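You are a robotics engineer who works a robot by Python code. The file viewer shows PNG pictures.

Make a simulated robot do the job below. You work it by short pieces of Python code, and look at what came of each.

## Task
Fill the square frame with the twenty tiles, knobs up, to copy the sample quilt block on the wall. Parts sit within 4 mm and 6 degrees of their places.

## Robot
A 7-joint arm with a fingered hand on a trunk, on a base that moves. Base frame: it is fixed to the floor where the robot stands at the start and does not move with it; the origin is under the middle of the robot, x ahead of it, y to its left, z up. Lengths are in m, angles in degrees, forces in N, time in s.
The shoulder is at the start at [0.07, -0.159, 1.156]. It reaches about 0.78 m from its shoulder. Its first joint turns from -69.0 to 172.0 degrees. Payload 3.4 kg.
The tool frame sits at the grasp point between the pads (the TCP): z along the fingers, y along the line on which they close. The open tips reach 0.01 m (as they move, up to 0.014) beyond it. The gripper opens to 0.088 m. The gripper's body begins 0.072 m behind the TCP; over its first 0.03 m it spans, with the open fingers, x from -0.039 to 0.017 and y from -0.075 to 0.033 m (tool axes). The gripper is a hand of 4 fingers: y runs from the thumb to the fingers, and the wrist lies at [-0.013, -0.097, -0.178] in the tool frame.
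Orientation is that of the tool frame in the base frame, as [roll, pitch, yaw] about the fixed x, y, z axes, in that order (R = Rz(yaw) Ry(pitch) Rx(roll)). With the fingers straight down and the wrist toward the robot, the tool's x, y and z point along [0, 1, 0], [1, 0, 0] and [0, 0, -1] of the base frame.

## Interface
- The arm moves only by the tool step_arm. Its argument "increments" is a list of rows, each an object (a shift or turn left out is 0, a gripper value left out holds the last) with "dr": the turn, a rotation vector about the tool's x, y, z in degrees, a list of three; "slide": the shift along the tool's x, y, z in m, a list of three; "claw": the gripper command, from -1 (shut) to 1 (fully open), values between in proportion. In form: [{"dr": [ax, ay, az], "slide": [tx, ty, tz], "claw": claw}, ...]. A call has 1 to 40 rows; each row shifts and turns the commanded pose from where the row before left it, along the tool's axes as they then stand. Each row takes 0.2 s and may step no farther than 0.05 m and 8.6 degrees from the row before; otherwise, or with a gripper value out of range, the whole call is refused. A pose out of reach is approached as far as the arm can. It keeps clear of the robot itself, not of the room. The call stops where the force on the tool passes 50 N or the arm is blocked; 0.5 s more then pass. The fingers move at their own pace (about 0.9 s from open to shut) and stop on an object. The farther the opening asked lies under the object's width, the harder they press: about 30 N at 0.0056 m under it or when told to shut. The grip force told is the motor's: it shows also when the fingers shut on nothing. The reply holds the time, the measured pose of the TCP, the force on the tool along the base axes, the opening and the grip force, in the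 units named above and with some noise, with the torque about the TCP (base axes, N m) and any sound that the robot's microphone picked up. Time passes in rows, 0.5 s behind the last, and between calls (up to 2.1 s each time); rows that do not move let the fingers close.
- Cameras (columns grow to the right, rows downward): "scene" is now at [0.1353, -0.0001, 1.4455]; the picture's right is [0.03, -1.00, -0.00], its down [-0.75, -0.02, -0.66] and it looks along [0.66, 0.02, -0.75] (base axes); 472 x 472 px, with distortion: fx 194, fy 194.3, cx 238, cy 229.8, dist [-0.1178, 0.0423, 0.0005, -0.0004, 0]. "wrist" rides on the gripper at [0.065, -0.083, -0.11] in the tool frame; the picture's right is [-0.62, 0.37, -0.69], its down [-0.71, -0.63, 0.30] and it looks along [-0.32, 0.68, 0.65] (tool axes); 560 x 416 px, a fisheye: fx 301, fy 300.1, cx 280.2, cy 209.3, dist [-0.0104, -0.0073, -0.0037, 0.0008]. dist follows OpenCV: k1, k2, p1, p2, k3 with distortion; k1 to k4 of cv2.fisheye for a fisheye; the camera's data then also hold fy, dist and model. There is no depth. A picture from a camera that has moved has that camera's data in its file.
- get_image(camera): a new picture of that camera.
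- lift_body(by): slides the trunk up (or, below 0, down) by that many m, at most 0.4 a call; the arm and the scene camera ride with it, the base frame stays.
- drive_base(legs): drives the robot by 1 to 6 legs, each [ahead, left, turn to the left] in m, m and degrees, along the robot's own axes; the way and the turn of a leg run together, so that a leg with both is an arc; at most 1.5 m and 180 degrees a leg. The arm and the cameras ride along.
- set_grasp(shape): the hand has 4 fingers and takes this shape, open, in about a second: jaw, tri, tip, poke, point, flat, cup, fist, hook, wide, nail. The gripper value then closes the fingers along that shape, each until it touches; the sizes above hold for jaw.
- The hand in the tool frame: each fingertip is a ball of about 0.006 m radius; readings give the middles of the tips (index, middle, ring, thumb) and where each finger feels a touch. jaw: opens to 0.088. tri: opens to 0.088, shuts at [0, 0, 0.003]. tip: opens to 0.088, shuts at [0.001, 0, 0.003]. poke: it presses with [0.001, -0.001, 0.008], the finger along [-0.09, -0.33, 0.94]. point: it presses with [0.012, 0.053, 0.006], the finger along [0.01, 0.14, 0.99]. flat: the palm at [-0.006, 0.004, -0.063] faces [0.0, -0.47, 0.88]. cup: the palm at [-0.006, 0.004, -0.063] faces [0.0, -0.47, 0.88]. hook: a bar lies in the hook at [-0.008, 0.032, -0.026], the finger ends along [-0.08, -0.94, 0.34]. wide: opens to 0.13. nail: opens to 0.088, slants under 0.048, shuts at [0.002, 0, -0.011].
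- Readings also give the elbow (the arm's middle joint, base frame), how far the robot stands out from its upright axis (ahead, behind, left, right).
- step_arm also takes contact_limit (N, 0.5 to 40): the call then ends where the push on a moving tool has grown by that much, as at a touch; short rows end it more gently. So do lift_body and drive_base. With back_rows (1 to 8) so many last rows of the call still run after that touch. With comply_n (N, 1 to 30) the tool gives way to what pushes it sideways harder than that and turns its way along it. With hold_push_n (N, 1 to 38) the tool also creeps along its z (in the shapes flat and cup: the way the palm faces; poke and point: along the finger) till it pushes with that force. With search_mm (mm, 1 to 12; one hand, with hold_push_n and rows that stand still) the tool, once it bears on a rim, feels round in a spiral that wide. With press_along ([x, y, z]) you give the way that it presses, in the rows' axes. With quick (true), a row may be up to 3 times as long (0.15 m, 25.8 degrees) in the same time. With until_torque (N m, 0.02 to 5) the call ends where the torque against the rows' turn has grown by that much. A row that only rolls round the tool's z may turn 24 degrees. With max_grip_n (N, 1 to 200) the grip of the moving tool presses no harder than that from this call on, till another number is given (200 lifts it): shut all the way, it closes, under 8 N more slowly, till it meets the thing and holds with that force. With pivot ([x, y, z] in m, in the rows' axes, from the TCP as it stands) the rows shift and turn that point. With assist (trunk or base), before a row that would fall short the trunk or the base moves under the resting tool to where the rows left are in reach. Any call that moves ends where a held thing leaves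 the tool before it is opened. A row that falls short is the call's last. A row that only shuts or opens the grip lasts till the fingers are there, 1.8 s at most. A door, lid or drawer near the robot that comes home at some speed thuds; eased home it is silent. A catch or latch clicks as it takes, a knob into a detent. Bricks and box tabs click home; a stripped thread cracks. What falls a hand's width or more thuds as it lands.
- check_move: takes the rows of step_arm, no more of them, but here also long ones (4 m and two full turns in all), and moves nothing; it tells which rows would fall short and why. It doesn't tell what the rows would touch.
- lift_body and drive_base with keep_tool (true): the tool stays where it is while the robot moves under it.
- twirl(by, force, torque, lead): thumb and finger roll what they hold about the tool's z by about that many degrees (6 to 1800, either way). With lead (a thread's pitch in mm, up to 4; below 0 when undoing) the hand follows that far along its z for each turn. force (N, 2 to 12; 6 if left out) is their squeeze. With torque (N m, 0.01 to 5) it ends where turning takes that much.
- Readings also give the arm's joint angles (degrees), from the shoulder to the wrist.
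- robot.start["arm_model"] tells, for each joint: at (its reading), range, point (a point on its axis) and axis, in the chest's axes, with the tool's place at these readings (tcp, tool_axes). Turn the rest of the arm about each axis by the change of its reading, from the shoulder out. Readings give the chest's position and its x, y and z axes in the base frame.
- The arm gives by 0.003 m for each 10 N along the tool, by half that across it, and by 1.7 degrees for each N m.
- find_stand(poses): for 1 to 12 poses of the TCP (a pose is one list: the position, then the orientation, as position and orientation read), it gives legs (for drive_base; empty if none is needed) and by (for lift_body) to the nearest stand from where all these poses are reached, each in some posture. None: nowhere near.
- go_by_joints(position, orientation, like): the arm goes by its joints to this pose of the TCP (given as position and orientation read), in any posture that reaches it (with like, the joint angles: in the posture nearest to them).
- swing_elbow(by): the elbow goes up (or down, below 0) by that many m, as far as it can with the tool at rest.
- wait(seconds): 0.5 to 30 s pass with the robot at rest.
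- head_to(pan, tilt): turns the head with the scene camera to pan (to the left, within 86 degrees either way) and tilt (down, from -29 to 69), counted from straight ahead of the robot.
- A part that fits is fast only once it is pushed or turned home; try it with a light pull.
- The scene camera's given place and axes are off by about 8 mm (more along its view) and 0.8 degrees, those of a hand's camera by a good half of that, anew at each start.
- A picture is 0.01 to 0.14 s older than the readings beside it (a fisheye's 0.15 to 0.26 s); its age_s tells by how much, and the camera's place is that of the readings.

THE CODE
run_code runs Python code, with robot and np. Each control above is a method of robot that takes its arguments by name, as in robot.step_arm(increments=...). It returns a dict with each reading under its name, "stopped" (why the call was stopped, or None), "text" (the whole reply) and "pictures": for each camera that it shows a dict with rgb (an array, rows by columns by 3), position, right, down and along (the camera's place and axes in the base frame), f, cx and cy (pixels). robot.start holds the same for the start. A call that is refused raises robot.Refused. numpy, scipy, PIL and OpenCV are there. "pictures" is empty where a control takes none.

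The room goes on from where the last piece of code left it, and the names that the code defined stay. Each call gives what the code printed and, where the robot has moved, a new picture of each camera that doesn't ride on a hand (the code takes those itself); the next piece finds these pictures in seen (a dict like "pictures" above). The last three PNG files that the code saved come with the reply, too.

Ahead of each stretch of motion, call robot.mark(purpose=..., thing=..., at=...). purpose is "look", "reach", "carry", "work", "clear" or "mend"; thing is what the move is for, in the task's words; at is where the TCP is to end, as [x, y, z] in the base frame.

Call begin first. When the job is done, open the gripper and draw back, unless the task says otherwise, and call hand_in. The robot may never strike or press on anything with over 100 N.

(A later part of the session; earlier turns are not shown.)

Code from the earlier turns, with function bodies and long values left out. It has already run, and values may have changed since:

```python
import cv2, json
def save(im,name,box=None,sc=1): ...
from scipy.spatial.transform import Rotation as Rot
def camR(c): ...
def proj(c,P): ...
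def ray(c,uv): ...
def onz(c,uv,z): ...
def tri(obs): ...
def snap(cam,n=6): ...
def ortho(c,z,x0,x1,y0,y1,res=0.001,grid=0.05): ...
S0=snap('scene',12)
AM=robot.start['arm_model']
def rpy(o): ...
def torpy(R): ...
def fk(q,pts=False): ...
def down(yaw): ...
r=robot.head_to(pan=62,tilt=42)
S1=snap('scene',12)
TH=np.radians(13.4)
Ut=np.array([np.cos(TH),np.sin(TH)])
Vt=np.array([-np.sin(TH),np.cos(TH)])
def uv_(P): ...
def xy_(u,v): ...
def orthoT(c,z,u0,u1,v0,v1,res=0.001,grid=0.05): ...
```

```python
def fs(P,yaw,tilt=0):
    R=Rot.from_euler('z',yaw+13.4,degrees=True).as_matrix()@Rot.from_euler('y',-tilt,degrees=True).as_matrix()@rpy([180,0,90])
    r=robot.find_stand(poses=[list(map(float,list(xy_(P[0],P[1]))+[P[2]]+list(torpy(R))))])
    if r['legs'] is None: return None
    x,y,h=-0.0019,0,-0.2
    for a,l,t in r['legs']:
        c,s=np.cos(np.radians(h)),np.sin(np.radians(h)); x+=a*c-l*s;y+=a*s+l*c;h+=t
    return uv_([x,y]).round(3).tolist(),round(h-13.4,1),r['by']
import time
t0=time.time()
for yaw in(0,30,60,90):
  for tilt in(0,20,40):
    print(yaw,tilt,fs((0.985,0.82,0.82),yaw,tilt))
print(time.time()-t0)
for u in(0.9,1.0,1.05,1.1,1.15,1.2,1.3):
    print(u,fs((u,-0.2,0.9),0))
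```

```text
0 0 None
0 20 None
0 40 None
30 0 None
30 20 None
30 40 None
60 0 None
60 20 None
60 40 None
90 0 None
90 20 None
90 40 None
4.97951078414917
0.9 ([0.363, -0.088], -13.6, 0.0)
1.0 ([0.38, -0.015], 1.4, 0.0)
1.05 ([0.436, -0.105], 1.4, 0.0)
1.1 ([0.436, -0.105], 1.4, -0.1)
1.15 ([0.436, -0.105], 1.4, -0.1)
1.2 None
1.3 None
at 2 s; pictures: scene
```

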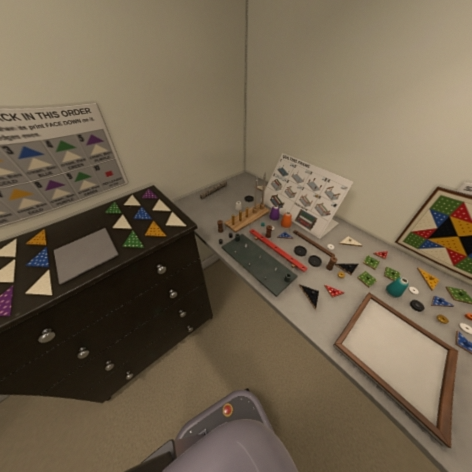

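```python
for P,yaw in [((0.0,-1.5,1.0),-90),((0.0,-1.7,1.0),-90),((0.0,-2.0,1.0),-90),((-1.2,-0.2,1.0),180),((-1.6,-0.2,1.0),180),
   ((0.0,0.9,1.1),90),((0.0,1.0,1.1),90),((0.0,1.1,1.1),90),((0.0,1.2,1.1),90),((0.0,1.3,1.1),90),
   ((0.9,0.5,0.82),30),((0.9,0.6,0.82),30),((0.9,0.7,0.82),30),((0.9,0.75,0.82),30),((0.9,0.8,0.82),30),((0.95,0.7,0.82),30),((0.8,0.8,0.82),45),((0.7,0.9,0.82),60),((0.985,0.82,1.0),40)]:
    print(P,yaw,fs(P,yaw))
for u in (1.05,1.1,1.15,1.2):
  for v in(-0.6,-0.4,0,0.2,0.4):
    print(u,v,fs((u,v,0.82),0))
```

```text
(0.0, -1.5, 1.0) -90 ([0.04, -0.781], -13.6, 0.0)
(0.0, -1.7, 1.0) -90 ([-0.085, -0.982], -13.6, 0.0)
(0.0, -2.0, 1.0) -90 ([0.08, -1.254], -28.6, 0.0)
(-1.2, -0.2, 1.0) 180 ([-0.693, 0.013], -13.6, 0.0)
(-1.6, -0.2, 1.0) 180 None
(0.0, 0.9, 1.1) 90 ([-0.004, 0.31], 76.4, 0.0)
(0.0, 1.0, 1.1) 90 None
(0.0, 1.1, 1.1) 90 None
(0.0, 1.2, 1.1) 90 None
(0.0, 1.3, 1.1) 90 None
(0.9, 0.5, 0.82) 30 ([0.396, 0.367], 1.4, 0.0)
(0.9, 0.6, 0.82) 30 ([0.396, 0.367], 16.4, -0.1)
(0.9, 0.7, 0.82) 30 ([0.396, 0.367], 16.4, -0.1)
(0.9, 0.75, 0.82) 30 None
(0.9, 0.8, 0.82) 30 None
(0.95, 0.7, 0.82) 30 None
(0.8, 0.8, 0.82) 45 ([0.396, 0.367], 16.4, -0.1)
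(0.7, 0.9, 0.82) 60 None
(0.985, 0.82, 1.0) 40 None
1.05 -0.6 ([0.438, -0.415], 1.4, 0.0)
1.05 -0.4 ([0.418, -0.178], 1.4, -0.1)
1.05 0 ([0.433, 0.204], 1.4, -0.1)
1.05 0.2 ([0.433, 0.204], 1.4, -0.1)
1.05 0.4 ([0.396, 0.367], 16.4, -0.1)
1.1 -0.6 ([0.438, -0.415], 1.4, 0.0)
1.1 -0.4 ([0.4, -0.251], 16.4, -0.1)
1.1 0 ([0.398, 0.058], 16.4, -0.1)
1.1 0.2 ([0.396, 0.367], 16.4, -0.1)
1.1 0.4 ([0.396, 0.367], 16.4, -0.1)
1.15 -0.6 None
1.15 -0.4 ([0.4, -0.251], 16.4, -0.1)
1.15 0 None
1.15 0.2 None
1.15 0.4 None
1.2 -0.6 None
1.2 -0.4 None
1.2 0 None
1.2 0.2 None
1.2 0.4 None
at 2 s; pictures: scene
```

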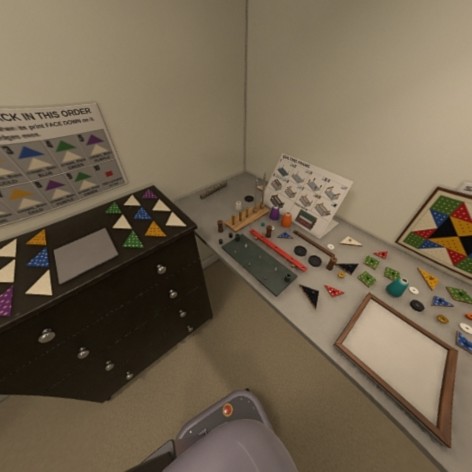

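```python
R0=rpy([180,0,90])
def Rz(a): return Rot.from_euler('z',a,degrees=True).as_matrix()
def Rd(yawT): return Rz(yawT+13.4)@R0      # fingers down, yaw in table frame
def rows_between(p0,Ra,p1,Rb,n=1):
    rv=Rot.from_matrix(Ra.T@Rb).as_rotvec(degrees=True)/n; out=[];R=Ra
    for i in range(n):
        out.append({'dr':rv.tolist(),'slide':(R.T@(np.array(p1)-np.array(p0))/n).tolist()})
        R=R@Rot.from_rotvec(rv,degrees=True).as_matrix()
    return out
st=r
p_now=np.array(st['position']);R_now=rpy(st['orientation'])
t0=time.time()
c=robot.check_move(increments=rows_between(p_now,R_now,[0.25,-0.35,0.83],R0,3))
print(c,time.time()-t0)
c=robot.check_move(increments=rows_between(p_now,R_now,[0.2,0.2,0.83],Rz(60)@R0,3))
print(c,time.time()-t0)
```

```text
{'stopped': None, 'text': 'every row is in reach\nfingertips at the last pose, as now bent (base frame): [[0.298, -0.344, 0.829], [0.299, -0.358, 0.828], [0.299, -0.372, 0.831], [0.199, -0.349, 0.83]]', 'every row is in reach': '', 'fingertips at the last pose, as now bent (base frame)': [[0.298, -0.344, 0.829], [0.299, -0.358, 0.828], [0.299, -0.372, 0.831], [0.199, -0.349, 0.83]], 'pictures': {}} 0.13723230361938477
{'stopped': None, 'text': 'would fall short: row 1, 2, 3 (row 1: joint 4 at its end (1 is at the shoulder); short by 0.025 m and 2.0 degrees; another posture of the arm reaches the last pose; with assist the robot looks for a place from which the rows are in reach)\nfingertips at the last pose, as now bent (base frame): [[0.218, 0.246, 0.827], [0.231, 0.239, 0.826], [0.243, 0.232, 0.829], [0.173, 0.157, 0.829]]', 'would fall short': 'row 1, 2, 3 (row 1: joint 4 at its end (1 is at the shoulder); short by 0.025 m and 2.0 degrees; another posture of the arm reaches the last pose; with assist the robot looks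 for a place from which the rows are in reach)', 'fingertips at the last pose, as now bent (base frame)': [[0.218, 0.246, 0.827], [0.231, 0.239, 0.826], [0.243, 0.232, 0.829], [0.173, 0.157, 0.829]], 'pictures': {}} 0.43015027046203613
at 2 s; pictures: scene
```

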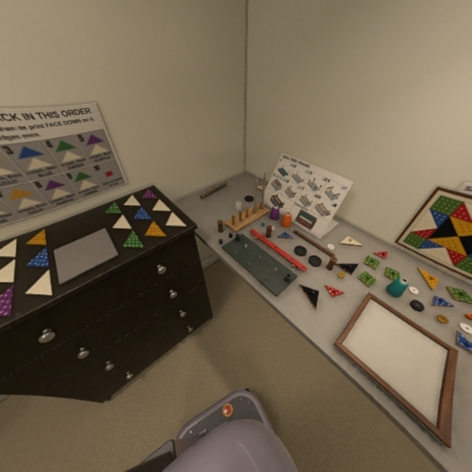

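```python
def chk(wps,p=None,R=None):
    p=p_now if p is None else p; R=R_now if R is None else R
    rows=[]
    for q,Q in wps:
        ang=np.degrees(Rot.from_matrix(R.T@Q).magnitude())
        rows+=rows_between(p,R,q,Q,1 if ang<170 else 2);p,R=np.array(q),Q
    c=robot.check_move(increments=rows)
    return c.get('would fall short')
t0=time.time()
yaws=list(range(-120,151,30))
print(yaws)
for x in(0.15,0.25,0.35,0.5,0.62):
    line=''
    for y in(0.25,0.1,-0.05,-0.2,-0.35,-0.5):
        s_=''
        for yw in yaws:
            e=chk([([0.45,-0.3,0.92],R0),([x,y,0.88],Rz(yw)@R0),([x,y,0.825],Rz(yw)@R0)])
            if e is None: s_+='#'
            elif 'joint' in e.split(';')[0]: s_+=e.split('joint ')[1][0]
            else: s_+='.'
        line+=' %5.2f:'%y+s_
    print(x,line,flush=True)
    if time.time()-t0>200: break
print(time.time()-t0)
```

```text
[-120, -90, -60, -30, 0, 30, 60, 90, 120, 150]
0.15   0.25:444444444.  0.10:4444444444 -0.05:..44444444 -0.20:4444444444 -0.35:44444##### -0.50:##########
0.25   0.25:6622444#..  0.10:66444444## -0.05:64.44444## -0.20:4444444### -0.35:#444###### -0.50:##########
0.35   0.25:.22.####..  0.10:..######## -0.05:.6##4##### -0.20:6##.4##### -0.35:########## -0.50:##########
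0.5   0.25:222..##.22  0.10:..#######2 -0.05:########## -0.20:########## -0.35:########.. -0.50:######....
0.62   0.25:22222.22..  0.10:222####... -0.05:..#####... -0.20:.######... -0.35:.#####.... -0.50:..##......
139.91185545921326
at 2 s; pictures: scene
```

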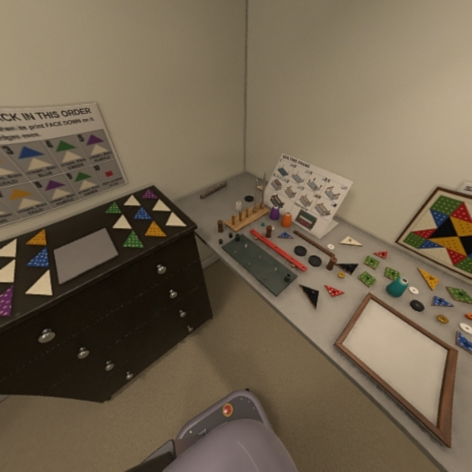

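```python
def T3(P): P=np.asarray(P); return np.concatenate([uv_(P),P[...,2:3]],-1)
def B3(Q): Q=np.asarray(Q,float); return np.stack([Q[...,0]*Ut[0]+Q[...,1]*Vt[0],Q[...,0]*Ut[1]+Q[...,1]*Vt[1],Q[...,2]],-1)
def onv(c,px,v):
    o=T3(c['position']);d=T3(ray(c,px));return o+d*(v-o[1])/d[1]
def onu(c,px,u):
    o=T3(c['position']);d=T3(ray(c,px));return o+d*(u-o[0])/d[0]
def above(c,base_px,top_px,zb=0.795):
    b=T3(onz(c,base_px,zb));o=T3(c['position']);d=T3(ray(c,top_px))
    t=((b-o)[:2]@d[:2])/(d[:2]@d[:2]);return b.round(3),(o+d*t).round(3)
print('boardL',T3(onz(S0,(144.5,218.5),0.795)),onv(S0,(130,153),0.275),T3(onz(S0,(61,229),0.795)),onv(S0,(30.5,164),0.70))
print('boardL S1',T3(onz(S1,(320,238.5),0.795)),onv(S1,(353,181.5),0.285),onv(S1,(282.5,153),0.71))
print('boardR',T3(onz(S0,(270,198.5),0.795)),onv(S0,(265.5,136.5),-0.35),T3(onz(S0,(340.5,189.5),0.795)),onv(S0,(342,132),-0.78))
print('rodsL',above(S0,(60,245),(16.5,209.5),0.815),above(S0,(65,235),(26,199),0.815))
print('rodsR',above(S0,(321.5,248.5),(332,228.5),0.81),above(S0,(379.5,234),(395,215),0.81),above(S0,(302,215.5),(306,197),0.81),above(S0,(354.5,206),(364.5,187),0.81))
print('teal',above(S0,(219.5,211),(218.5,200)))
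print('spool',above(S0,(169.5,234),(166.5,225)),'white',above(S0,(351.5,192),(353.5,187)),above(S0,(378.5,188.5),(380.5,183)))
print('cones',above(S0,(104,232),(98,220.5)),above(S0,(87,234.5),(80,223.5)))
for q4 in(2,10,20,30,100,135,141,144):
    q=list(AM['at']);q[3]=q4;P=fk(q,True)[2];print(q4,np.linalg.norm(P[5]-P[1]))
```

```text
boardL [0.8509 0.2782 0.795 ] [1.0129 0.275  1.0507] [0.87  0.687 0.795] [1.0265 0.7    1.0511]
boardL S1 [0.8559 0.2887 0.795 ] [1.0002 0.285  1.0606] [1.0265 0.71   1.0574]
boardR [ 0.8627 -0.3557  0.795 ] [ 1.0071 -0.35    1.0609] [ 0.8613 -0.7795  0.795 ] [ 1.0188 -0.78    1.0554]
rodsL (array([0.745, 0.63 , 0.815]), array([0.745, 0.63 , 1.023])) (array([0.803, 0.63 , 0.815]), array([0.803, 0.63 , 1.024]))
rodsR (array([ 0.503, -0.458,  0.81 ]), array([ 0.504, -0.458,  0.933])) (array([ 0.516, -0.764,  0.81 ]), array([ 0.517, -0.764,  0.93 ])) (array([ 0.698, -0.458,  0.81 ]), array([ 0.703, -0.451,  0.919])) (array([ 0.707, -0.759,  0.81 ]), array([ 0.709, -0.757,  0.927]))
teal (array([ 0.824, -0.085,  0.795]), array([ 0.824, -0.085,  0.864]))
spool (array([0.725, 0.154, 0.795]), array([0.726, 0.151, 0.853])) white (array([ 0.829, -0.832,  0.795]), array([ 0.831, -0.83 ,  0.828])) (array([ 0.829, -1.022,  0.795]), array([ 0.834, -1.018,  0.831]))
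cones (array([0.803, 0.463, 0.795]), array([0.808, 0.455, 0.865])) (array([0.804, 0.543, 0.795]), array([0.81 , 0.536, 0.863]))
2 0.572983247655073
10 0.5748759071334766
20 0.5733052787902135
30 0.5673735428530964
100 0.4115906436593047
135 0.2719428295910609
141 0.24509201170408884
144 0.2314134525849612
at 2 s; pictures: none, as the robot has not moved
```

```python
def axes_at(q):
    R=np.eye(3);A=[]
    for i in range(7):
        a=np.array(AM['axis'][i]);a=a/np.linalg.norm(a);A.append(R@a)
        R=R@Rot.from_rotvec(a*np.radians(q[i]-AM['at'][i])).as_matrix()
    return np.array(A)
print(axes_at([0]*7));print(fk([0]*7,True))
```

```text
[[ 0.     -1.      0.0016]
 [-1.     -0.     -0.0004]
 [ 0.0004 -0.0016 -1.    ]
 [ 0.0001  1.     -0.0016]
 [ 0.0004 -0.0016 -1.    ]
 [-0.0002 -1.      0.0016]
 [ 0.0003 -0.0016 -1.    ]]
(array([ 0.0403, -0.1457, -0.7719]), array([[ 0.0003,  0.7988, -0.6016],
       [ 1.    , -0.0012, -0.0011],
       [-0.0016, -0.6016, -0.7988]]), array([[ 0.0696, -0.0903,  0.0004],
       [ 0.0696, -0.157 ,  0.0005],
       [ 0.0697, -0.1571, -0.0834],
       [ 0.0412, -0.1575, -0.2793],
       [ 0.0698, -0.1576, -0.3728],
       [ 0.07  , -0.158 , -0.5716],
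       [ 0.07  , -0.158 , -0.6265]]))
at 2 s; pictures: none, as the robot has not moved
```

```python
from scipy.spatial import cKDTree
Cc=np.array(robot.start['chest axes']).T   # model's small tilt
A0=axes_at([0]*7);p0_,Rt0,P0=fk([0]*7,True)
SH=P0[1];EL0=P0[3];W0_=P0[5];Wtool=Rt0.T@(W0_-p0_);print('wrist in tool',Wtool)
LIM=np.array(AM['range'])
def rot(a,deg): return Rot.from_rotvec(np.multiply.outer(np.radians(deg),a)).as_matrix()
_q4=np.linspace(10,150,281);_d4=np.array([np.linalg.norm(EL0+rot(A0[3],q)@(W0_-EL0)-SH) for q in _q4])
Bs=np.array([A0[0],A0[1],np.cross(A0[0],A0[1])]).T; s3=np.sign(Bs[:,2]@A0[2])
Bw=np.array([np.cross(A0[5],A0[4]),A0[5],A0[4]]).T
def wrap(a): return (np.asarray(a)+180)%360-180
import warnings; warnings.filterwarnings('ignore')
def ik_all(p,R,psi=np.arange(0,360,6.)):
    """p,R in chest frame -> joint sets over elbow swivel, elbow points, wrist"""
    W=p+R@Wtool;d=np.linalg.norm(W-SH)
    if d>_d4[0] or d<_d4[-1]: return None
    q4=np.interp(-d,-_d4,_q4);R4=rot(A0[3],q4);w=EL0+R4@(W0_-EL0)-SH;n=(W-SH)/d;w=w/np.linalg.norm(w)
    ax=np.cross(w,n);Ra=Rot.from_rotvec(ax/np.linalg.norm(ax)*np.arccos(np.clip(w@n,-1,1))).as_matrix()
    Rs=rot(n,psi)@Ra
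    e=Rot.from_matrix(Bs.T@Rs@Bs).as_euler('XYZ',degrees=True);e[:,2]*=s3
    e2=np.stack([wrap(e[:,0]+180),wrap(180-e[:,1]),wrap(e[:,2]+180)],1)
    Rw=np.swapaxes(Rs@R4,1,2)@R@Rt0.T
    f=Rot.from_matrix(Bw.T@Rw@Bw).as_euler('ZYZ',degrees=True)
    f2=np.stack([wrap(f[:,0]+180),-f[:,1],wrap(f[:,2]+180)],1)
    E=SH+Rs@(EL0-SH);c4=np.full((len(psi),1),q4)
    Q=np.concatenate([np.hstack([a,c4,b]) for a in(e,e2) for b in(f,f2)]);E=np.tile(E,(4,1))
    m=np.minimum(Q-LIM[:,0],LIM[:,1]-Q);m[:,3]=LIM[3,1]-q4
    return Q,E,W,m.min(1)
pc,Rc=fk(robot.start['joint angles']);Q,E,W,m=ik_all(pc,Rc);i=np.argmin(np.abs(Q-robot.start['joint angles']).sum(1));print(Q[i],E[i],fk(Q[i])[0]-pc)
# obstacles (table frame)
ZT=0.795
def seg(a,b,st=0.01): a=np.array(a,float);b=np.array(b,float);n=int(np.linalg.norm(b-a)/st)+2;return a+np.linspace(0,1,n)[:,None]*(b-a)
def quad(a,b,c,d): 
    n=int(max(np.linalg.norm(np.subtract(d,a)),np.linalg.norm(np.subtract(c,b)))/0.01)+2
    return np.vstack([seg(np.add(a,t*np.subtract(d,a)),np.add(b,t*np.subtract(c,b))) for t in np.linspace(0,1,n)])
def cyl(u,v,r,h,r2=None):
    r2=r if r2 is None else r2;a=np.linspace(0,2*np.pi,13)[:-1]
    return np.vstack([np.c_[u+(r+(r2-r)*t)*np.cos(a),v+(r+(r2-r)*t)*np.sin(a),np.full(12,ZT+h*t)] for t in np.linspace(0,1,int(h/0.008)+2)])
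def box(u0,u1,v0,v1,h): z=ZT+h;return quad((u0,v0,z),(u0,v1,z),(u1,v1,z),(u1,v0,z))
OBS={'boardL':quad((0.85,0.275,ZT),(0.85,0.705,ZT),(1.01,0.705,1.06),(1.01,0.275,1.06)),
'boardR':quad((0.86,-0.35,ZT),(0.86,-0.785,ZT),(1.01,-0.785,1.06),(1.01,-0.35,1.06)),
'wall':quad((1.075,-1.3,ZT),(1.075,1.07,ZT),(1.075,1.07,1.3),(1.075,-1.3,1.3)),
'rodsL':np.vstack([seg((0.745,0.635,ZT),(0.745,0.635,1.03)),seg((0.803,0.635,ZT),(0.803,0.635,1.03))]),
'rodsR':np.vstack([seg((u,v,ZT),(u,v,0.935)) for u in(0.505,0.703) for v in(-0.458,-0.762)]),
'teal':cyl(0.815,-0.085,0.027,0.075,0.014),'orange':cyl(0.803,0.463,0.027,0.075,0.014),'purple':cyl(0.804,0.543,0.027,0.075,0.014),
'spools':np.vstack([cyl(0.725,0.154,0.014,0.062),cyl(0.67,0.46,0.014,0.062),cyl(0.745,-0.605,0.014,0.062),cyl(0.52,0.63,0.014,0.062),cyl(0.829,-0.832,0.018,0.045),cyl(0.829,-1.022,0.018,0.045),cyl(0.71,0.73,0.018,0.045)]),
'low':np.vstack([box(0.79,0.81,-0.69,-0.45,0.035),box(0.55,0.79,-0.845,-0.815,0.035),box(0.89,1.02,-1.2,-0.9,0.03),box(0.5,0.78,-1.22,-1.04,0.045),box(0.62,0.65,0.21,0.55,0.02),box(0.785,0.81,0.17,0.40,0.012),box(0.57,0.83,0.58,0.68,0.02),
   cyl(0.81,-0.165,0.02,0.018),cyl(0.805,-0.39,0.02,0.018),cyl(0.73,-0.9,0.02,0.018),cyl(0.54,0.24,0.012,0.04),cyl(0.6,0.635,0.008,0.075),cyl(0.65,0.635,0.008,0.075),cyl(0.70,0.635,0.008,0.075)])}
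def build():
    global OP,ON,OT
    OP=np.vstack(list(OBS.values()));ON=np.concatenate([[k]*len(v) for k,v in OBS.items()]);OT=cKDTree(OP)
build()
HS=[(0,0.018,0,0.008),(0,-0.018,0,0.008),(-0.023,0.05,0,0.008)]
HS+=[(x,y,z,0.012) for x in(0.006,-0.01,-0.026) for y,z in((0.035,-0.02),(0.048,-0.04),(0.035,-0.06),(0.02,-0.08))]
HS+=[(0,-0.032,-0.02,0.012),(0,-0.04,-0.04,0.015),(0,-0.04,-0.065,0.02),(-0.011,-0.045,-0.09,0.032),(-0.011,0,-0.09,0.032),(-0.012,-0.055,-0.12,0.042),(-0.013,-0.075,-0.15,0.045),(-0.013,-0.097,-0.178,0.05),(0.065,-0.083,-0.11,0.03),(0.04,-0.085,-0.125,0.025)]
HS=np.array(HS)
def RT(yaw): return Rz(yaw)@R0     # tool in table frame
def hand_clear(p,R,name=False):
    d,i=OT.query(p+HS[:,:3]@R.T);d=d-HS[:,3];k=d.argmin()
    return (round(d[k],3),ON[i[k]],int(k)) if name else d[k]
def arm_rate(stand,p,R,full=False):
    """stand=(u,v,heading,chest z); best posture's (joint margin, clearance)"""
    Rb=Rz(stand[2]);o=np.array([stand[0],stand[1],stand[3]])
    a=ik_all(Rb.T@(p-o),Rb.T@R)
    if a is None: return None
    Q,E,W,m=a;ok=(m>0)&(np.abs(Q[:,1])<100)&(Q[:,2]<30)&(E[:,2]>W[2]-0.03)
    if not ok.any(): return None
    Q,E,m=Q[ok],E[ok],m[ok];t=np.linspace(0,1,7)[None,:,None]
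    F=E[:,None]*(1-t)+W*t;U=SH*(1-t)+E[:,None]*t
    cl=np.minimum(OT.query(F@Rb.T+o)[0].min(1)-0.048,OT.query(U@Rb.T+o)[0].min(1)-0.055)
    tor=(np.hypot(F[...,0]-0.01,F[...,1])-0.13-0.048).min(1)
    hs=(Rb.T@(p-o+HS[:,:3]@R.T).T).T; tor=np.minimum(tor,(np.hypot(hs[:,0]-0.01,hs[:,1])-0.13-HS[:,3]).min())
    sc=np.minimum(np.minimum(m/300,cl),tor);k=sc.argmax()
    return (sc[k],m[k],cl[k],tor[k],Q[k],np.linalg.norm(W-SH),Rb@E[k]+o) if full else (sc[k],np.linalg.norm(W-SH))
TILES={'black1':(0.556,0.133,-18),'black2':(0.782,0.095,-136),'yellow1':(0.998,-0.176,-46),'yellow2':(0.935,-0.828,30),
'cream1':(0.945,0.163,34),'cream2':(0.712,-0.38,-45),'cream3':(0.985,0.82,0),'cream4':(0.556,-0.942,157),
'red1':(0.633,0.081,-155),'red2':(0.98,0.018,-131),'red3':(0.824,-0.942,-125),'red4':(0.702,-0.972,153),
'blue1':(0.899,-0.224,43),'blue2':(0.773,-0.297,137),'blue3':(0.531,-0.381,-144),'blue4':(0.735,0.403,42),
'green1':(0.79,0.014,-8),'green2':(0.893,0.036,0),'green3':(0.894,-0.054,0),'green4':(0.99,-0.266,38)}
YA=np.arange(-150,181,10)
print(' '*9+''.join('|' if y%90==0 else ' ' for y in YA))
for k,t in TILES.items():
    print('%-9s'%k+''.join(str(int(np.clip(hand_clear(np.array([t[0],t[1],0.815]),RT(y))*100,0,9))) for y in YA))
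```

```text
wrist in tool [-0.0126 -0.0968 -0.1778]
[140.3083  11.98   -65.6723 104.7995 -96.7998  60.8041  67.7999] [ 0.2499 -0.2402  0.1997] [ 0.     -0.     -0.0001]
               |        |        |        |
black1   6555544444556676655544334433334455
black2   3344332211111223344443321110000000
yellow1  0000000013222111111111221000000000
yellow2  0000000000000112222221111000000000
cream1   0000000000000124666667776532000000
cream2   4322111111123321110000000000002333
cream3   0000000124433323222100000000000000
cream4   5544444333334456666544444333344556
red1     4444333456887665444443334556676554
red2     0000000135443333322233443100000000
red3     2221100000001111000011111111222222
red4     2211111100011123322221000000122344
blue1    4444566555444345566654320000000122
blue2    3454433321112233456544444434444443
blue3    3322221112333332100000000000123565
blue4    1112222222111000000100001211111000
green1   5544322221112334455433222223222234
green2   4445555667789887665555433334544333
green3   0000112233322111111122233454433211
green4   0000000024332222200000000000000000
at 2 s; pictures: none, as the robot has not moved
```

```python
SLOTS={'green_TL':('green',[(0,0),(1,0),(1,1),(0,1)]),'green_TR':('green',[(3,0),(4,0),(4,1),(3,1)]),'green_BR':('green',[(3,3),(4,3),(4,4),(3,4)]),'green_BL':('green',[(0,3),(1,3),(1,4),(0,4)]),
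'red_T':('red',[(1,1),(1,0),(2,1)]),'red_R':('red',[(3,1),(4,1),(3,2)]),'red_B':('red',[(3,3),(3,4),(2,3)]),'red_L':('red',[(1,3),(0,3),(1,2)]),
'blue_T':('blue',[(3,1),(3,0),(2,1)]),'blue_R':('blue',[(3,3),(4,3),(3,2)]),'blue_B':('blue',[(1,3),(1,4),(2,3)]),'blue_L':('blue',[(1,1),(0,1),(1,2)]),
'cream_T':('cream',[(2,1),(1,0),(3,0)]),'cream_R':('cream',[(3,2),(4,1),(4,3)]),'cream_B':('cream',[(2,3),(1,4),(3,4)]),'cream_L':('cream',[(1,2),(0,1),(0,3)]),
'yellow_T':('yellow',[(2,2),(1,1),(3,1)]),'yellow_B':('yellow',[(2,2),(1,3),(3,3)]),'black_L':('black',[(2,2),(1,1),(1,3)]),'black_R':('black',[(2,2),(3,1),(3,3)])}
def slot_uv(name):
    g=np.array(SLOTS[name][1],float);q=np.c_[2-g[:,1],2-g[:,0]];c=q.mean(0)
    ph=0. if len(g)==4 else np.degrees(np.arctan2(*(q[0]-c)[::-1]))
    return c,ph,q
FC=np.array([0.597,-0.147])
Y5=np.arange(-130,171,5)
WOFF=np.array([RT(y)@Wtool for y in Y5])
HC={k:np.array([hand_clear(np.array([t[0],t[1],0.815]),RT(y)) for y in Y5]) for k,t in TILES.items()}
def feas(stand,u,v,zs=(0.815,0.87)):
    Rb=Rz(stand[2]);o=np.array([stand[0],stand[1],stand[3]]);ok=np.ones(len(Y5),bool)
    for z in zs:
        W=(np.array([u,v,z])+WOFF-o)@Rb;d=np.linalg.norm(W-SH,axis=1)
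        ok&=(d>0.275)&(d<0.562)&(np.hypot(W[:,0],W[:,1])>0.24)&(np.degrees(np.arctan2(W[:,1]-SH[1],W[:,0]-SH[0]))<48)
        T=(np.array([u,v,z])-o)@Rb; ok&=np.hypot(T[0],T[1])>0.24
    yr=Y5-stand[2]; ok&=(yr>-110)&(yr<140)
    return ok
def options(stand,minclear=0.015):
    out={};fs_={s:feas(stand,*(FC+0.056*slot_uv(s)[0])) for s in SLOTS}
    for k,t in TILES.items():
        fp=feas(stand,t[0],t[1])&(HC[k]>min(minclear,HC[k].max()-0.005))
        if not fp.any(): continue
        for s in SLOTS:
            if SLOTS[s][0]!=k[:-1]: continue
            best=None;per=90 if k.startswith('green') else 360
            for kk in range(-4,5):
                d=slot_uv(s)[1]-t[2]+kk*per
                if abs(d)>190: continue
                sh=int(round(d/5));idx=np.nonzero(fp)[0];idx=idx[(idx+sh>=0)&(idx+sh<len(Y5))];idx=idx[fs_[s][idx+sh]]
                if len(idx)>=2 and (best is None or abs(d)<abs(best[0])): best=(d,Y5[idx[0]],Y5[idx[-1]])
            if best: out[k,s]=best
    return out
from scipy.optimize import linear_sum_assignment as lsa
ST=[(u,v,h,1.156) for u in(0.25,0.3,0.34,0.38) for v in np.arange(-0.55,0.36,0.05).round(2) for h in(0,15,30) if not(h>20 and u>0.35)]
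OPT={s:options(s) for s in ST}
TN=list(TILES);SN=list(SLOTS)
CM={}
for s in ST:
    M=np.full((20,20),1000.)
    for (k,sl),b in OPT[s].items(): M[TN.index(k),SN.index(sl)]=abs(b[0])**2/100+(20 if b[2]-b[1]<20 else 0)
    M[TN.index('cream3'),12:16]=0
    CM[s]=M
def cost(ss):
    M=np.min([CM[s] for s in ss],0);a,b=lsa(M);return M[a,b].sum()
import itertools,random
for n in(2,3,4):
    res=[]
    for trial in range(8):
        ss=random.sample(ST,n)
        for it in range(3):
            for j in range(n): ss[j]=min(ST,key=lambda s:cost(ss[:j]+[s]+ss[j+1:])+0.1*s[2])
        res.append((round(cost(ss)),sorted([tuple(map(float,s[:3])) for s in ss],key=lambda s:s[1])))
    print(n,sorted(res)[:3])
```

```text
2 [(965, [(0.34, -0.4, 30.0), (0.25, 0.15, 15.0)]), (965, [(0.34, -0.4, 30.0), (0.25, 0.15, 15.0)]), (965, [(0.34, -0.4, 30.0), (0.25, 0.15, 15.0)])]
3 [(763, [(0.34, -0.5, 30.0), (0.25, 0.15, 0.0), (0.38, 0.3, 15.0)]), (763, [(0.34, -0.5, 30.0), (0.25, 0.15, 0.0), (0.38, 0.3, 15.0)]), (763, [(0.34, -0.5, 30.0), (0.25, 0.15, 0.0), (0.38, 0.3, 15.0)])]
4 [(763, [(0.25, -0.55, 0.0), (0.34, -0.5, 30.0), (0.25, 0.15, 0.0), (0.38, 0.3, 15.0)]), (763, [(0.25, -0.55, 0.0), (0.34, -0.5, 30.0), (0.25, 0.15, 0.0), (0.38, 0.3, 15.0)]), (763, [(0.25, -0.55, 0.0), (0.34, -0.5, 30.0), (0.25, 0.15, 0.0), (0.38, 0.3, 15.0)])]
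at 2 s; pictures: none, as the robot has not moved
```

```python
def show(ss):
    M=np.min([CM[s] for s in ss],0);a,b=lsa(M);print(M[a,b].sum())
    for i,j in zip(a,b):
        print(TN[i],SN[j],[(n,(round(OPT[s][TN[i],SN[j]][0]),int(OPT[s][TN[i],SN[j]][1]),int(OPT[s][TN[i],SN[j]][2]))) for n,s in enumerate(ss) if (TN[i],SN[j]) in OPT[s]])
def key(u,v,h): return [s for s in ST if abs(s[0]-u)<1e-6 and abs(s[1]-v)<1e-6 and s[2]==h][0]
show([key(0.34,-0.4,30),key(0.25,0.15,15)])
show([key(0.34,-0.5,30),key(0.25,0.15,0),key(0.38,0.3,15)])
show([key(0.34,-0.45,30),key(0.25,0.15,0),key(0.38,0.25,15)])
show([key(0.34,-0.45,30),key(0.34,0.25,15)])
```

```text
964.52
black1 black_R [(1, (108, -90, -70))]
black2 black_L [(1, (46, -10, 100))]
yellow1 yellow_B [(0, (46, 55, 60))]
yellow2 yellow_T [(0, (150, -10, 15))]
cream1 cream_R [(1, (56, -15, 45))]
cream2 cream_L [(0, (-45, 145, 165))]
cream3 cream_B []
cream4 cream_T [(0, (23, -75, 140))]
red1 red_L [(0, (20, 60, 110)), (1, (20, 70, 130))]
red2 red_B [(1, (86, -30, 20))]
red3 red_R [(0, (170, -25, -10))]
red4 red_T [(0, (-18, -25, 20))]
blue1 blue_L [(0, (-88, 15, 20)), (1, (-88, 0, 5))]
blue2 blue_R [(0, (-2, 125, 165)), (1, (-2, -10, 50))]
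blue3 blue_T [(1, (9, -90, 140))]
blue4 blue_B [(1, (3, 90, 115))]
green1 green_BL [(0, (98, 10, 65)), (1, (8, 95, 140))]
green2 green_TR [(1, (0, -90, 80))]
green3 green_BR [(0, (90, 55, 75)), (1, (0, 40, 65))]
green4 green_TL [(0, (-38, -20, 15))]
762.5200000000001
black1 black_R [(1, (108, -105, -85))]
black2 black_L [(1, (46, -15, 90)), (2, (46, 30, 100))]
yellow1 yellow_B [(2, (46, -65, -10))]
yellow2 yellow_T [(0, (150, -10, 15))]
cream1 cream_B [(2, (-34, -15, 120))]
cream2 cream_L [(0, (-45, 145, 165)), (1, (-45, -55, -40))]
cream3 cream_R []
cream4 cream_T [(0, (23, -70, 135))]
red1 red_T [(1, (-70, -35, 135)), (2, (-70, 105, 150))]
red2 red_L [(2, (-4, 10, 70))]
red3 red_B [(0, (80, 60, 65))]
red4 red_R [(0, (-108, 35, 165))]
blue1 blue_B [(2, (2, -25, 15))]
blue2 blue_R [(0, (-2, 75, 165)), (1, (-2, -105, 40)), (2, (-2, -90, 15))]
blue3 blue_T [(1, (9, -105, 10)), (2, (9, -90, -15))]
blue4 blue_L [(2, (-87, 90, 115))]
green1 green_TL [(1, (8, -105, 120)), (2, (8, -5, 140))]
green2 green_BL [(1, (90, 0, 45)), (2, (0, 5, 150))]
green3 green_BR [(1, (0, 40, 50)), (2, (0, -90, 100))]
green4 green_TR [(0, (-38, -10, 15))]
924.7200000000001
black1 black_R [(1, (108, -105, -85))]
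black2 black_L [(1, (46, -15, 90)), (2, (46, 45, 100))]
yellow1 yellow_B [(2, (46, -55, 5))]
yellow2 yellow_T [(0, (150, -10, 15))]
cream1 cream_B [(2, (-34, 15, 120))]
cream2 cream_L [(0, (-45, 145, 165)), (1, (-45, -55, -40))]
cream3 cream_R []
cream4 cream_T [(0, (23, -75, 140))]
red1 red_L [(1, (20, 45, 115))]
red2 red_B [(2, (86, -80, 65))]
red3 red_R [(0, (170, -25, -10))]
red4 red_T [(0, (-18, -25, 50))]
blue1 blue_L [(1, (-88, -15, 0))]
blue2 blue_R [(0, (-2, 95, 165)), (1, (-2, -105, 40)), (2, (-2, -70, 40))]
blue3 blue_T [(1, (9, -105, 10)), (2, (9, -90, 10))]
blue4 blue_B [(2, (3, 90, 115))]
green1 green_TL [(1, (8, -105, 120)), (2, (8, 15, 140))]
green2 green_BL [(1, (90, 0, 45)), (2, (0, 40, 140))]
green3 green_BR [(1, (0, 40, 50)), (2, (0, -80, 140))]
green4 green_TR [(0, (-38, -30, 15)), (2, (-38, -50, -30))]
1826.2800000000002
black1 black_R []
black2 black_L [(1, (46, 20, 100))]
yellow1 yellow_B [(1, (46, -55, -10))]
yellow2 yellow_T [(0, (150, -10, 15))]
cream1 cream_B [(1, (-34, 20, 105))]
cream2 cream_L [(0, (-45, 145, 165))]
cream3 cream_R []
cream4 cream_T [(0, (23, -75, 140))]
red1 red_L [(1, (20, 105, 130))]
red2 red_B [(1, (86, -80, 60))]
red3 red_R [(0, (170, -25, -10))]
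red4 red_T [(0, (-18, -25, 50))]
blue1 blue_B [(1, (2, 10, 20))]
blue2 blue_R [(0, (-2, 95, 165)), (1, (-2, -90, 30))]
blue3 blue_T [(1, (9, -90, 10))]
blue4 blue_L [(1, (-87, 105, 115))]
green1 green_TL [(1, (8, 5, 140))]
green2 green_BR [(1, (0, -90, 130))]
green3 green_BL [(1, (0, 45, 95))]
green4 green_TR [(0, (-38, -30, 15))]
at 2 s; pictures: none, as the robot has not moved
```

```python
st=r
def base_pose():
    c=np.array(st['chest position']);a=np.array(st['chest axes'][0]);h=np.degrees(np.arctan2(a[1],a[0]))
    return c[0],c[1],h
def stand_now():
    x,y,h=base_pose();q=uv_([x,y]);return (q[0],q[1],h-13.4,st['chest position'][2])
def leg_to(u,v,hT,frm=None):
    u0,v0,h0=stand_now()[:3] if frm is None else frm
    d=(Rz(-h0)@np.array([u-u0,v-v0,0]))[:2];th=np.radians(hT-h0)
    if abs(th)>1e-4:
        V=np.array([[np.sin(th),-(1-np.cos(th))],[1-np.cos(th),np.sin(th)]])/th;d=np.linalg.solve(V,d)
    return [float(d[0]),float(d[1]),float(hT-h0)]
def tcp_after(u,v,hT):
    s=stand_now();p=T3(np.array(st['position']));q=Rz(hT-s[2])@(p-[s[0],s[1],0])+[u,v,0];return B3(q).round(3).tolist()
print(leg_to(0.25,0.15,0))
robot.mark(purpose='reach',thing='tiles beside the square frame',at=tcp_after(0.25,0.15,0))
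st=robot.drive_base(legs=[leg_to(0.25,0.15,0)])
print(st['text']);print(stand_now())
st=robot.head_to(pan=-15,tilt=52)
S2=snap('scene',12);W1=snap('wrist',6);W1['tcp']=(st['position'],st['orientation'])
save(S2['rgb'],'a.png',None,2.5);save(W1['rgb'],'b.png',None,2)
```

```text
[0.23045777045245044, 0.18066943333386176, 13.4]
t: 3.9
position: [0.6841, -0.1763, 1.0217]
orientation: [-180.0, -0.1, 103.3]
force: [0.1, -0.4, -0.5]
moment: [0.0, 0.01, -0.03]
width: 0.0877
gripper_force: 0.1
shape: jaw
fingertips: [[0.0054, 0.0491, 0.002], [-0.0092, 0.0495, 0.0032], [-0.0232, 0.0496, 0.0008], [-0.0002, -0.0495, 0.0009]]
joint angles: [141.4, 12.7, -65.0, 104.6, -98.0, 59.6, 68.1]
elbow: [0.503, 0.0209, 1.3582]
trunk travel left (down, up): [-0.778, 0.062]
robot x, y, heading: [0.2091, 0.2065, 13.5]
stands out: [0.438, 0.252, 0.263, 0.543]
chest position: [0.2091, 0.2032, 1.1549]
chest axes: [[0.9731, 0.2304, 0.0008], [-0.2304, 0.9731, 0.0023], [-0.0003, -0.0024, 1.0]]
head pan, tilt: [62.0, 42.1]
(np.float64(0.2504986101235976), np.float64(0.1492095718315211), np.float64(-0.07943014805709936), 1.1549)
at 6 s; pictures: scene, a.png, b.png
```

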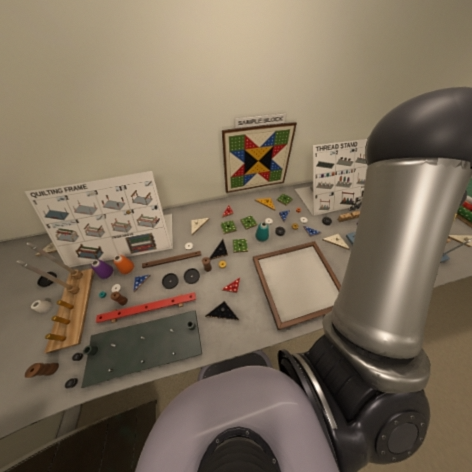

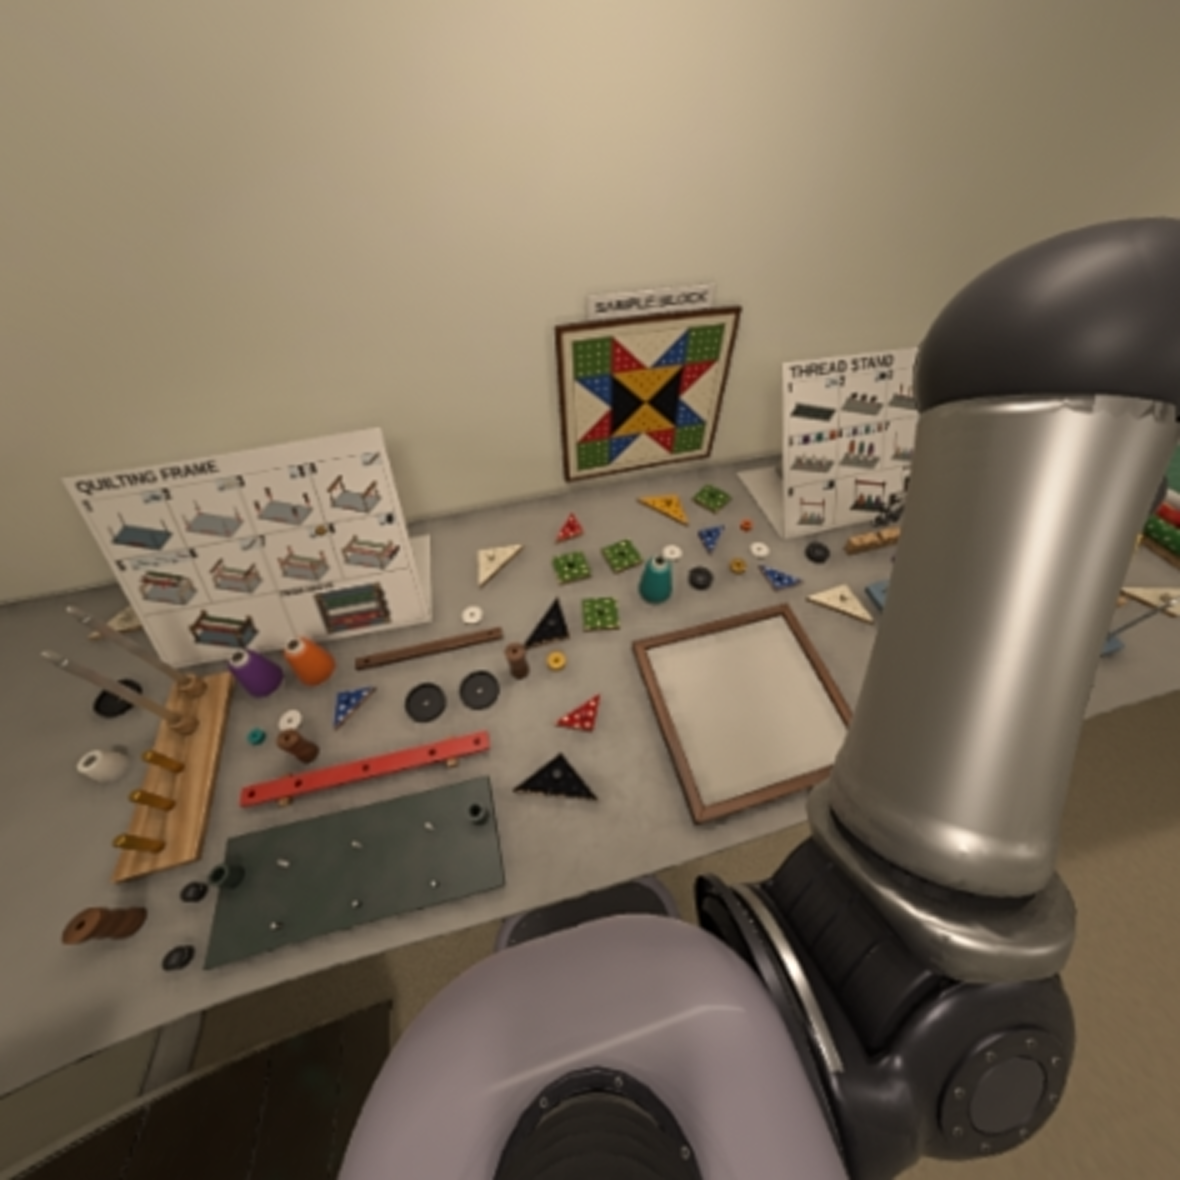

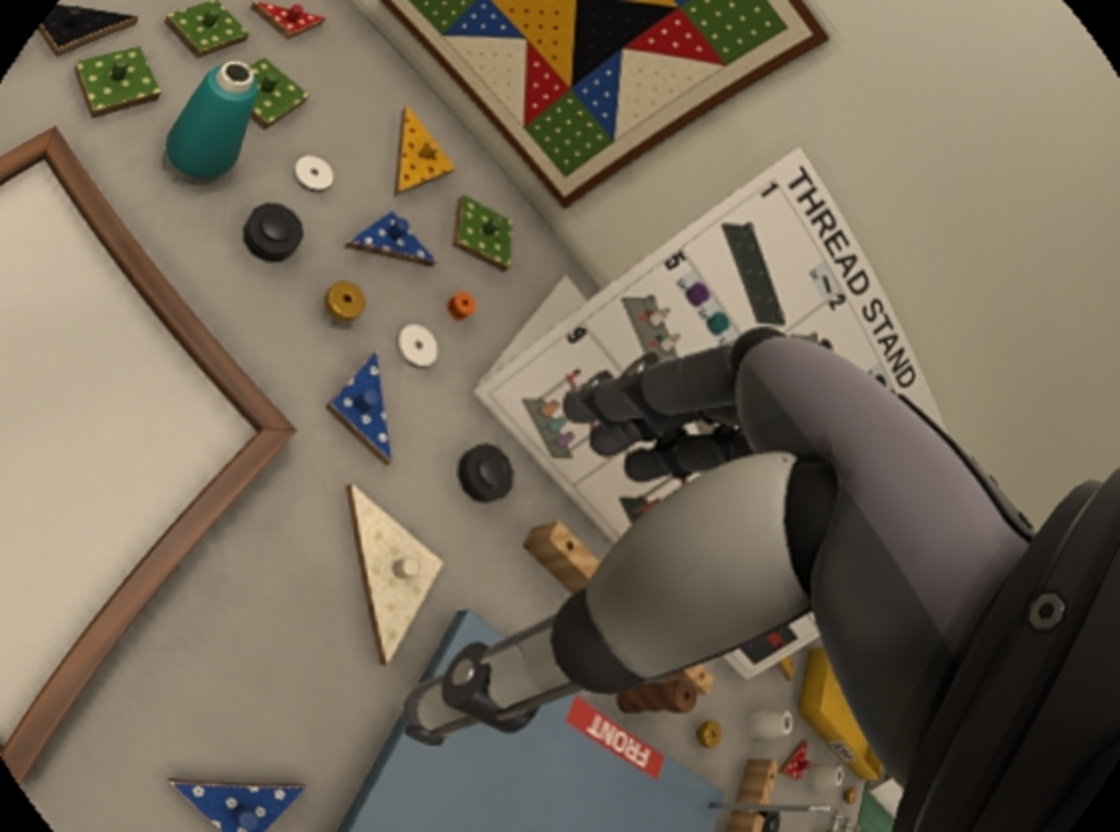

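```python
robot.mark(purpose='reach',thing='red tile',at=B3([0.633,0.081,0.87]).round(3).tolist())
st=robot.set_grasp(shape='tri');print(st['text'])
W2=snap('wrist',6);W2['tcp']=(st['position'],st['orientation'])
zs=np.arange(1.15,0.8,-0.0005);vs=np.arange(0.03,-0.33,-0.0005);Z,V=np.meshgrid(zs,vs,indexing='ij')
uvv=proj(S2,B3(np.stack([np.full_like(Z,1.08),V,Z],-1))).astype(np.float32)
save(cv2.remap(S2['rgb'],uvv[...,0],uvv[...,1],cv2.INTER_CUBIC),'a.png')
save(W2['rgb'],'b.png',None,2)
save(np.hstack([orthoT(W1,0.8,0.45,1.1,-0.5,0.15,0.0007),orthoT(S2,0.8,0.45,1.1,-0.5,0.15,0.0007)]),'c.png')
print({k:v for k,v in W2.items() if k!='rgb'})
```

```text
t: 6.7
position: [0.6852, -0.1743, 1.0216]
orientation: [-180.0, 0.0, 103.3]
force: [-0.3, -0.9, 0.4]
moment: [-0.04, -0.03, 0.0]
width: 0.0864
gripper_force: 0.1
shape: tri
fingertips: [[0.007, 0.0492, 0.0016], [-0.0064, 0.0496, 0.0037], [-0.0207, -0.0065, -0.0419], [-0.0002, -0.0495, 0.0009]]
joint angles: [141.5, 12.5, -64.9, 104.7, -98.0, 59.6, 68.1]
elbow: [0.5046, 0.0232, 1.3565]
trunk travel left (down, up): [-0.778, 0.062]
robot x, y, heading: [0.2091, 0.2066, 13.5]
stands out: [0.439, 0.252, 0.263, 0.541]
chest position: [0.2112, 0.2039, 1.1543]
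chest axes: [[0.9731, 0.2304, -0.0003], [-0.2304, 0.9731, 0.0016], [0.0007, -0.0014, 1.0]]
head pan, tilt: [-15.1, 51.9]
{'position': array([ 0.59  , -0.1306,  1.1324]), 'right': array([ 0.5024, -0.5182,  0.6922]), 'down': array([-0.4469, -0.8409, -0.3051]), 'along': array([ 0.7402, -0.1561, -0.654 ]), 'f': 301.0, 'cx': 280.2, 'cy': 209.3, 'fy': 300.1, 'dist': array([-0.0104, -0.0073, -0.0037,  0.0008]), 'model': 'fisheye', 'age_s': 0.197, 'tcp': ([0.6852, -0.1743, 1.0216], [-180.0, 0.0, 103.3])}
at 7 s; pictures: scene, a.png, b.png, c.png
```

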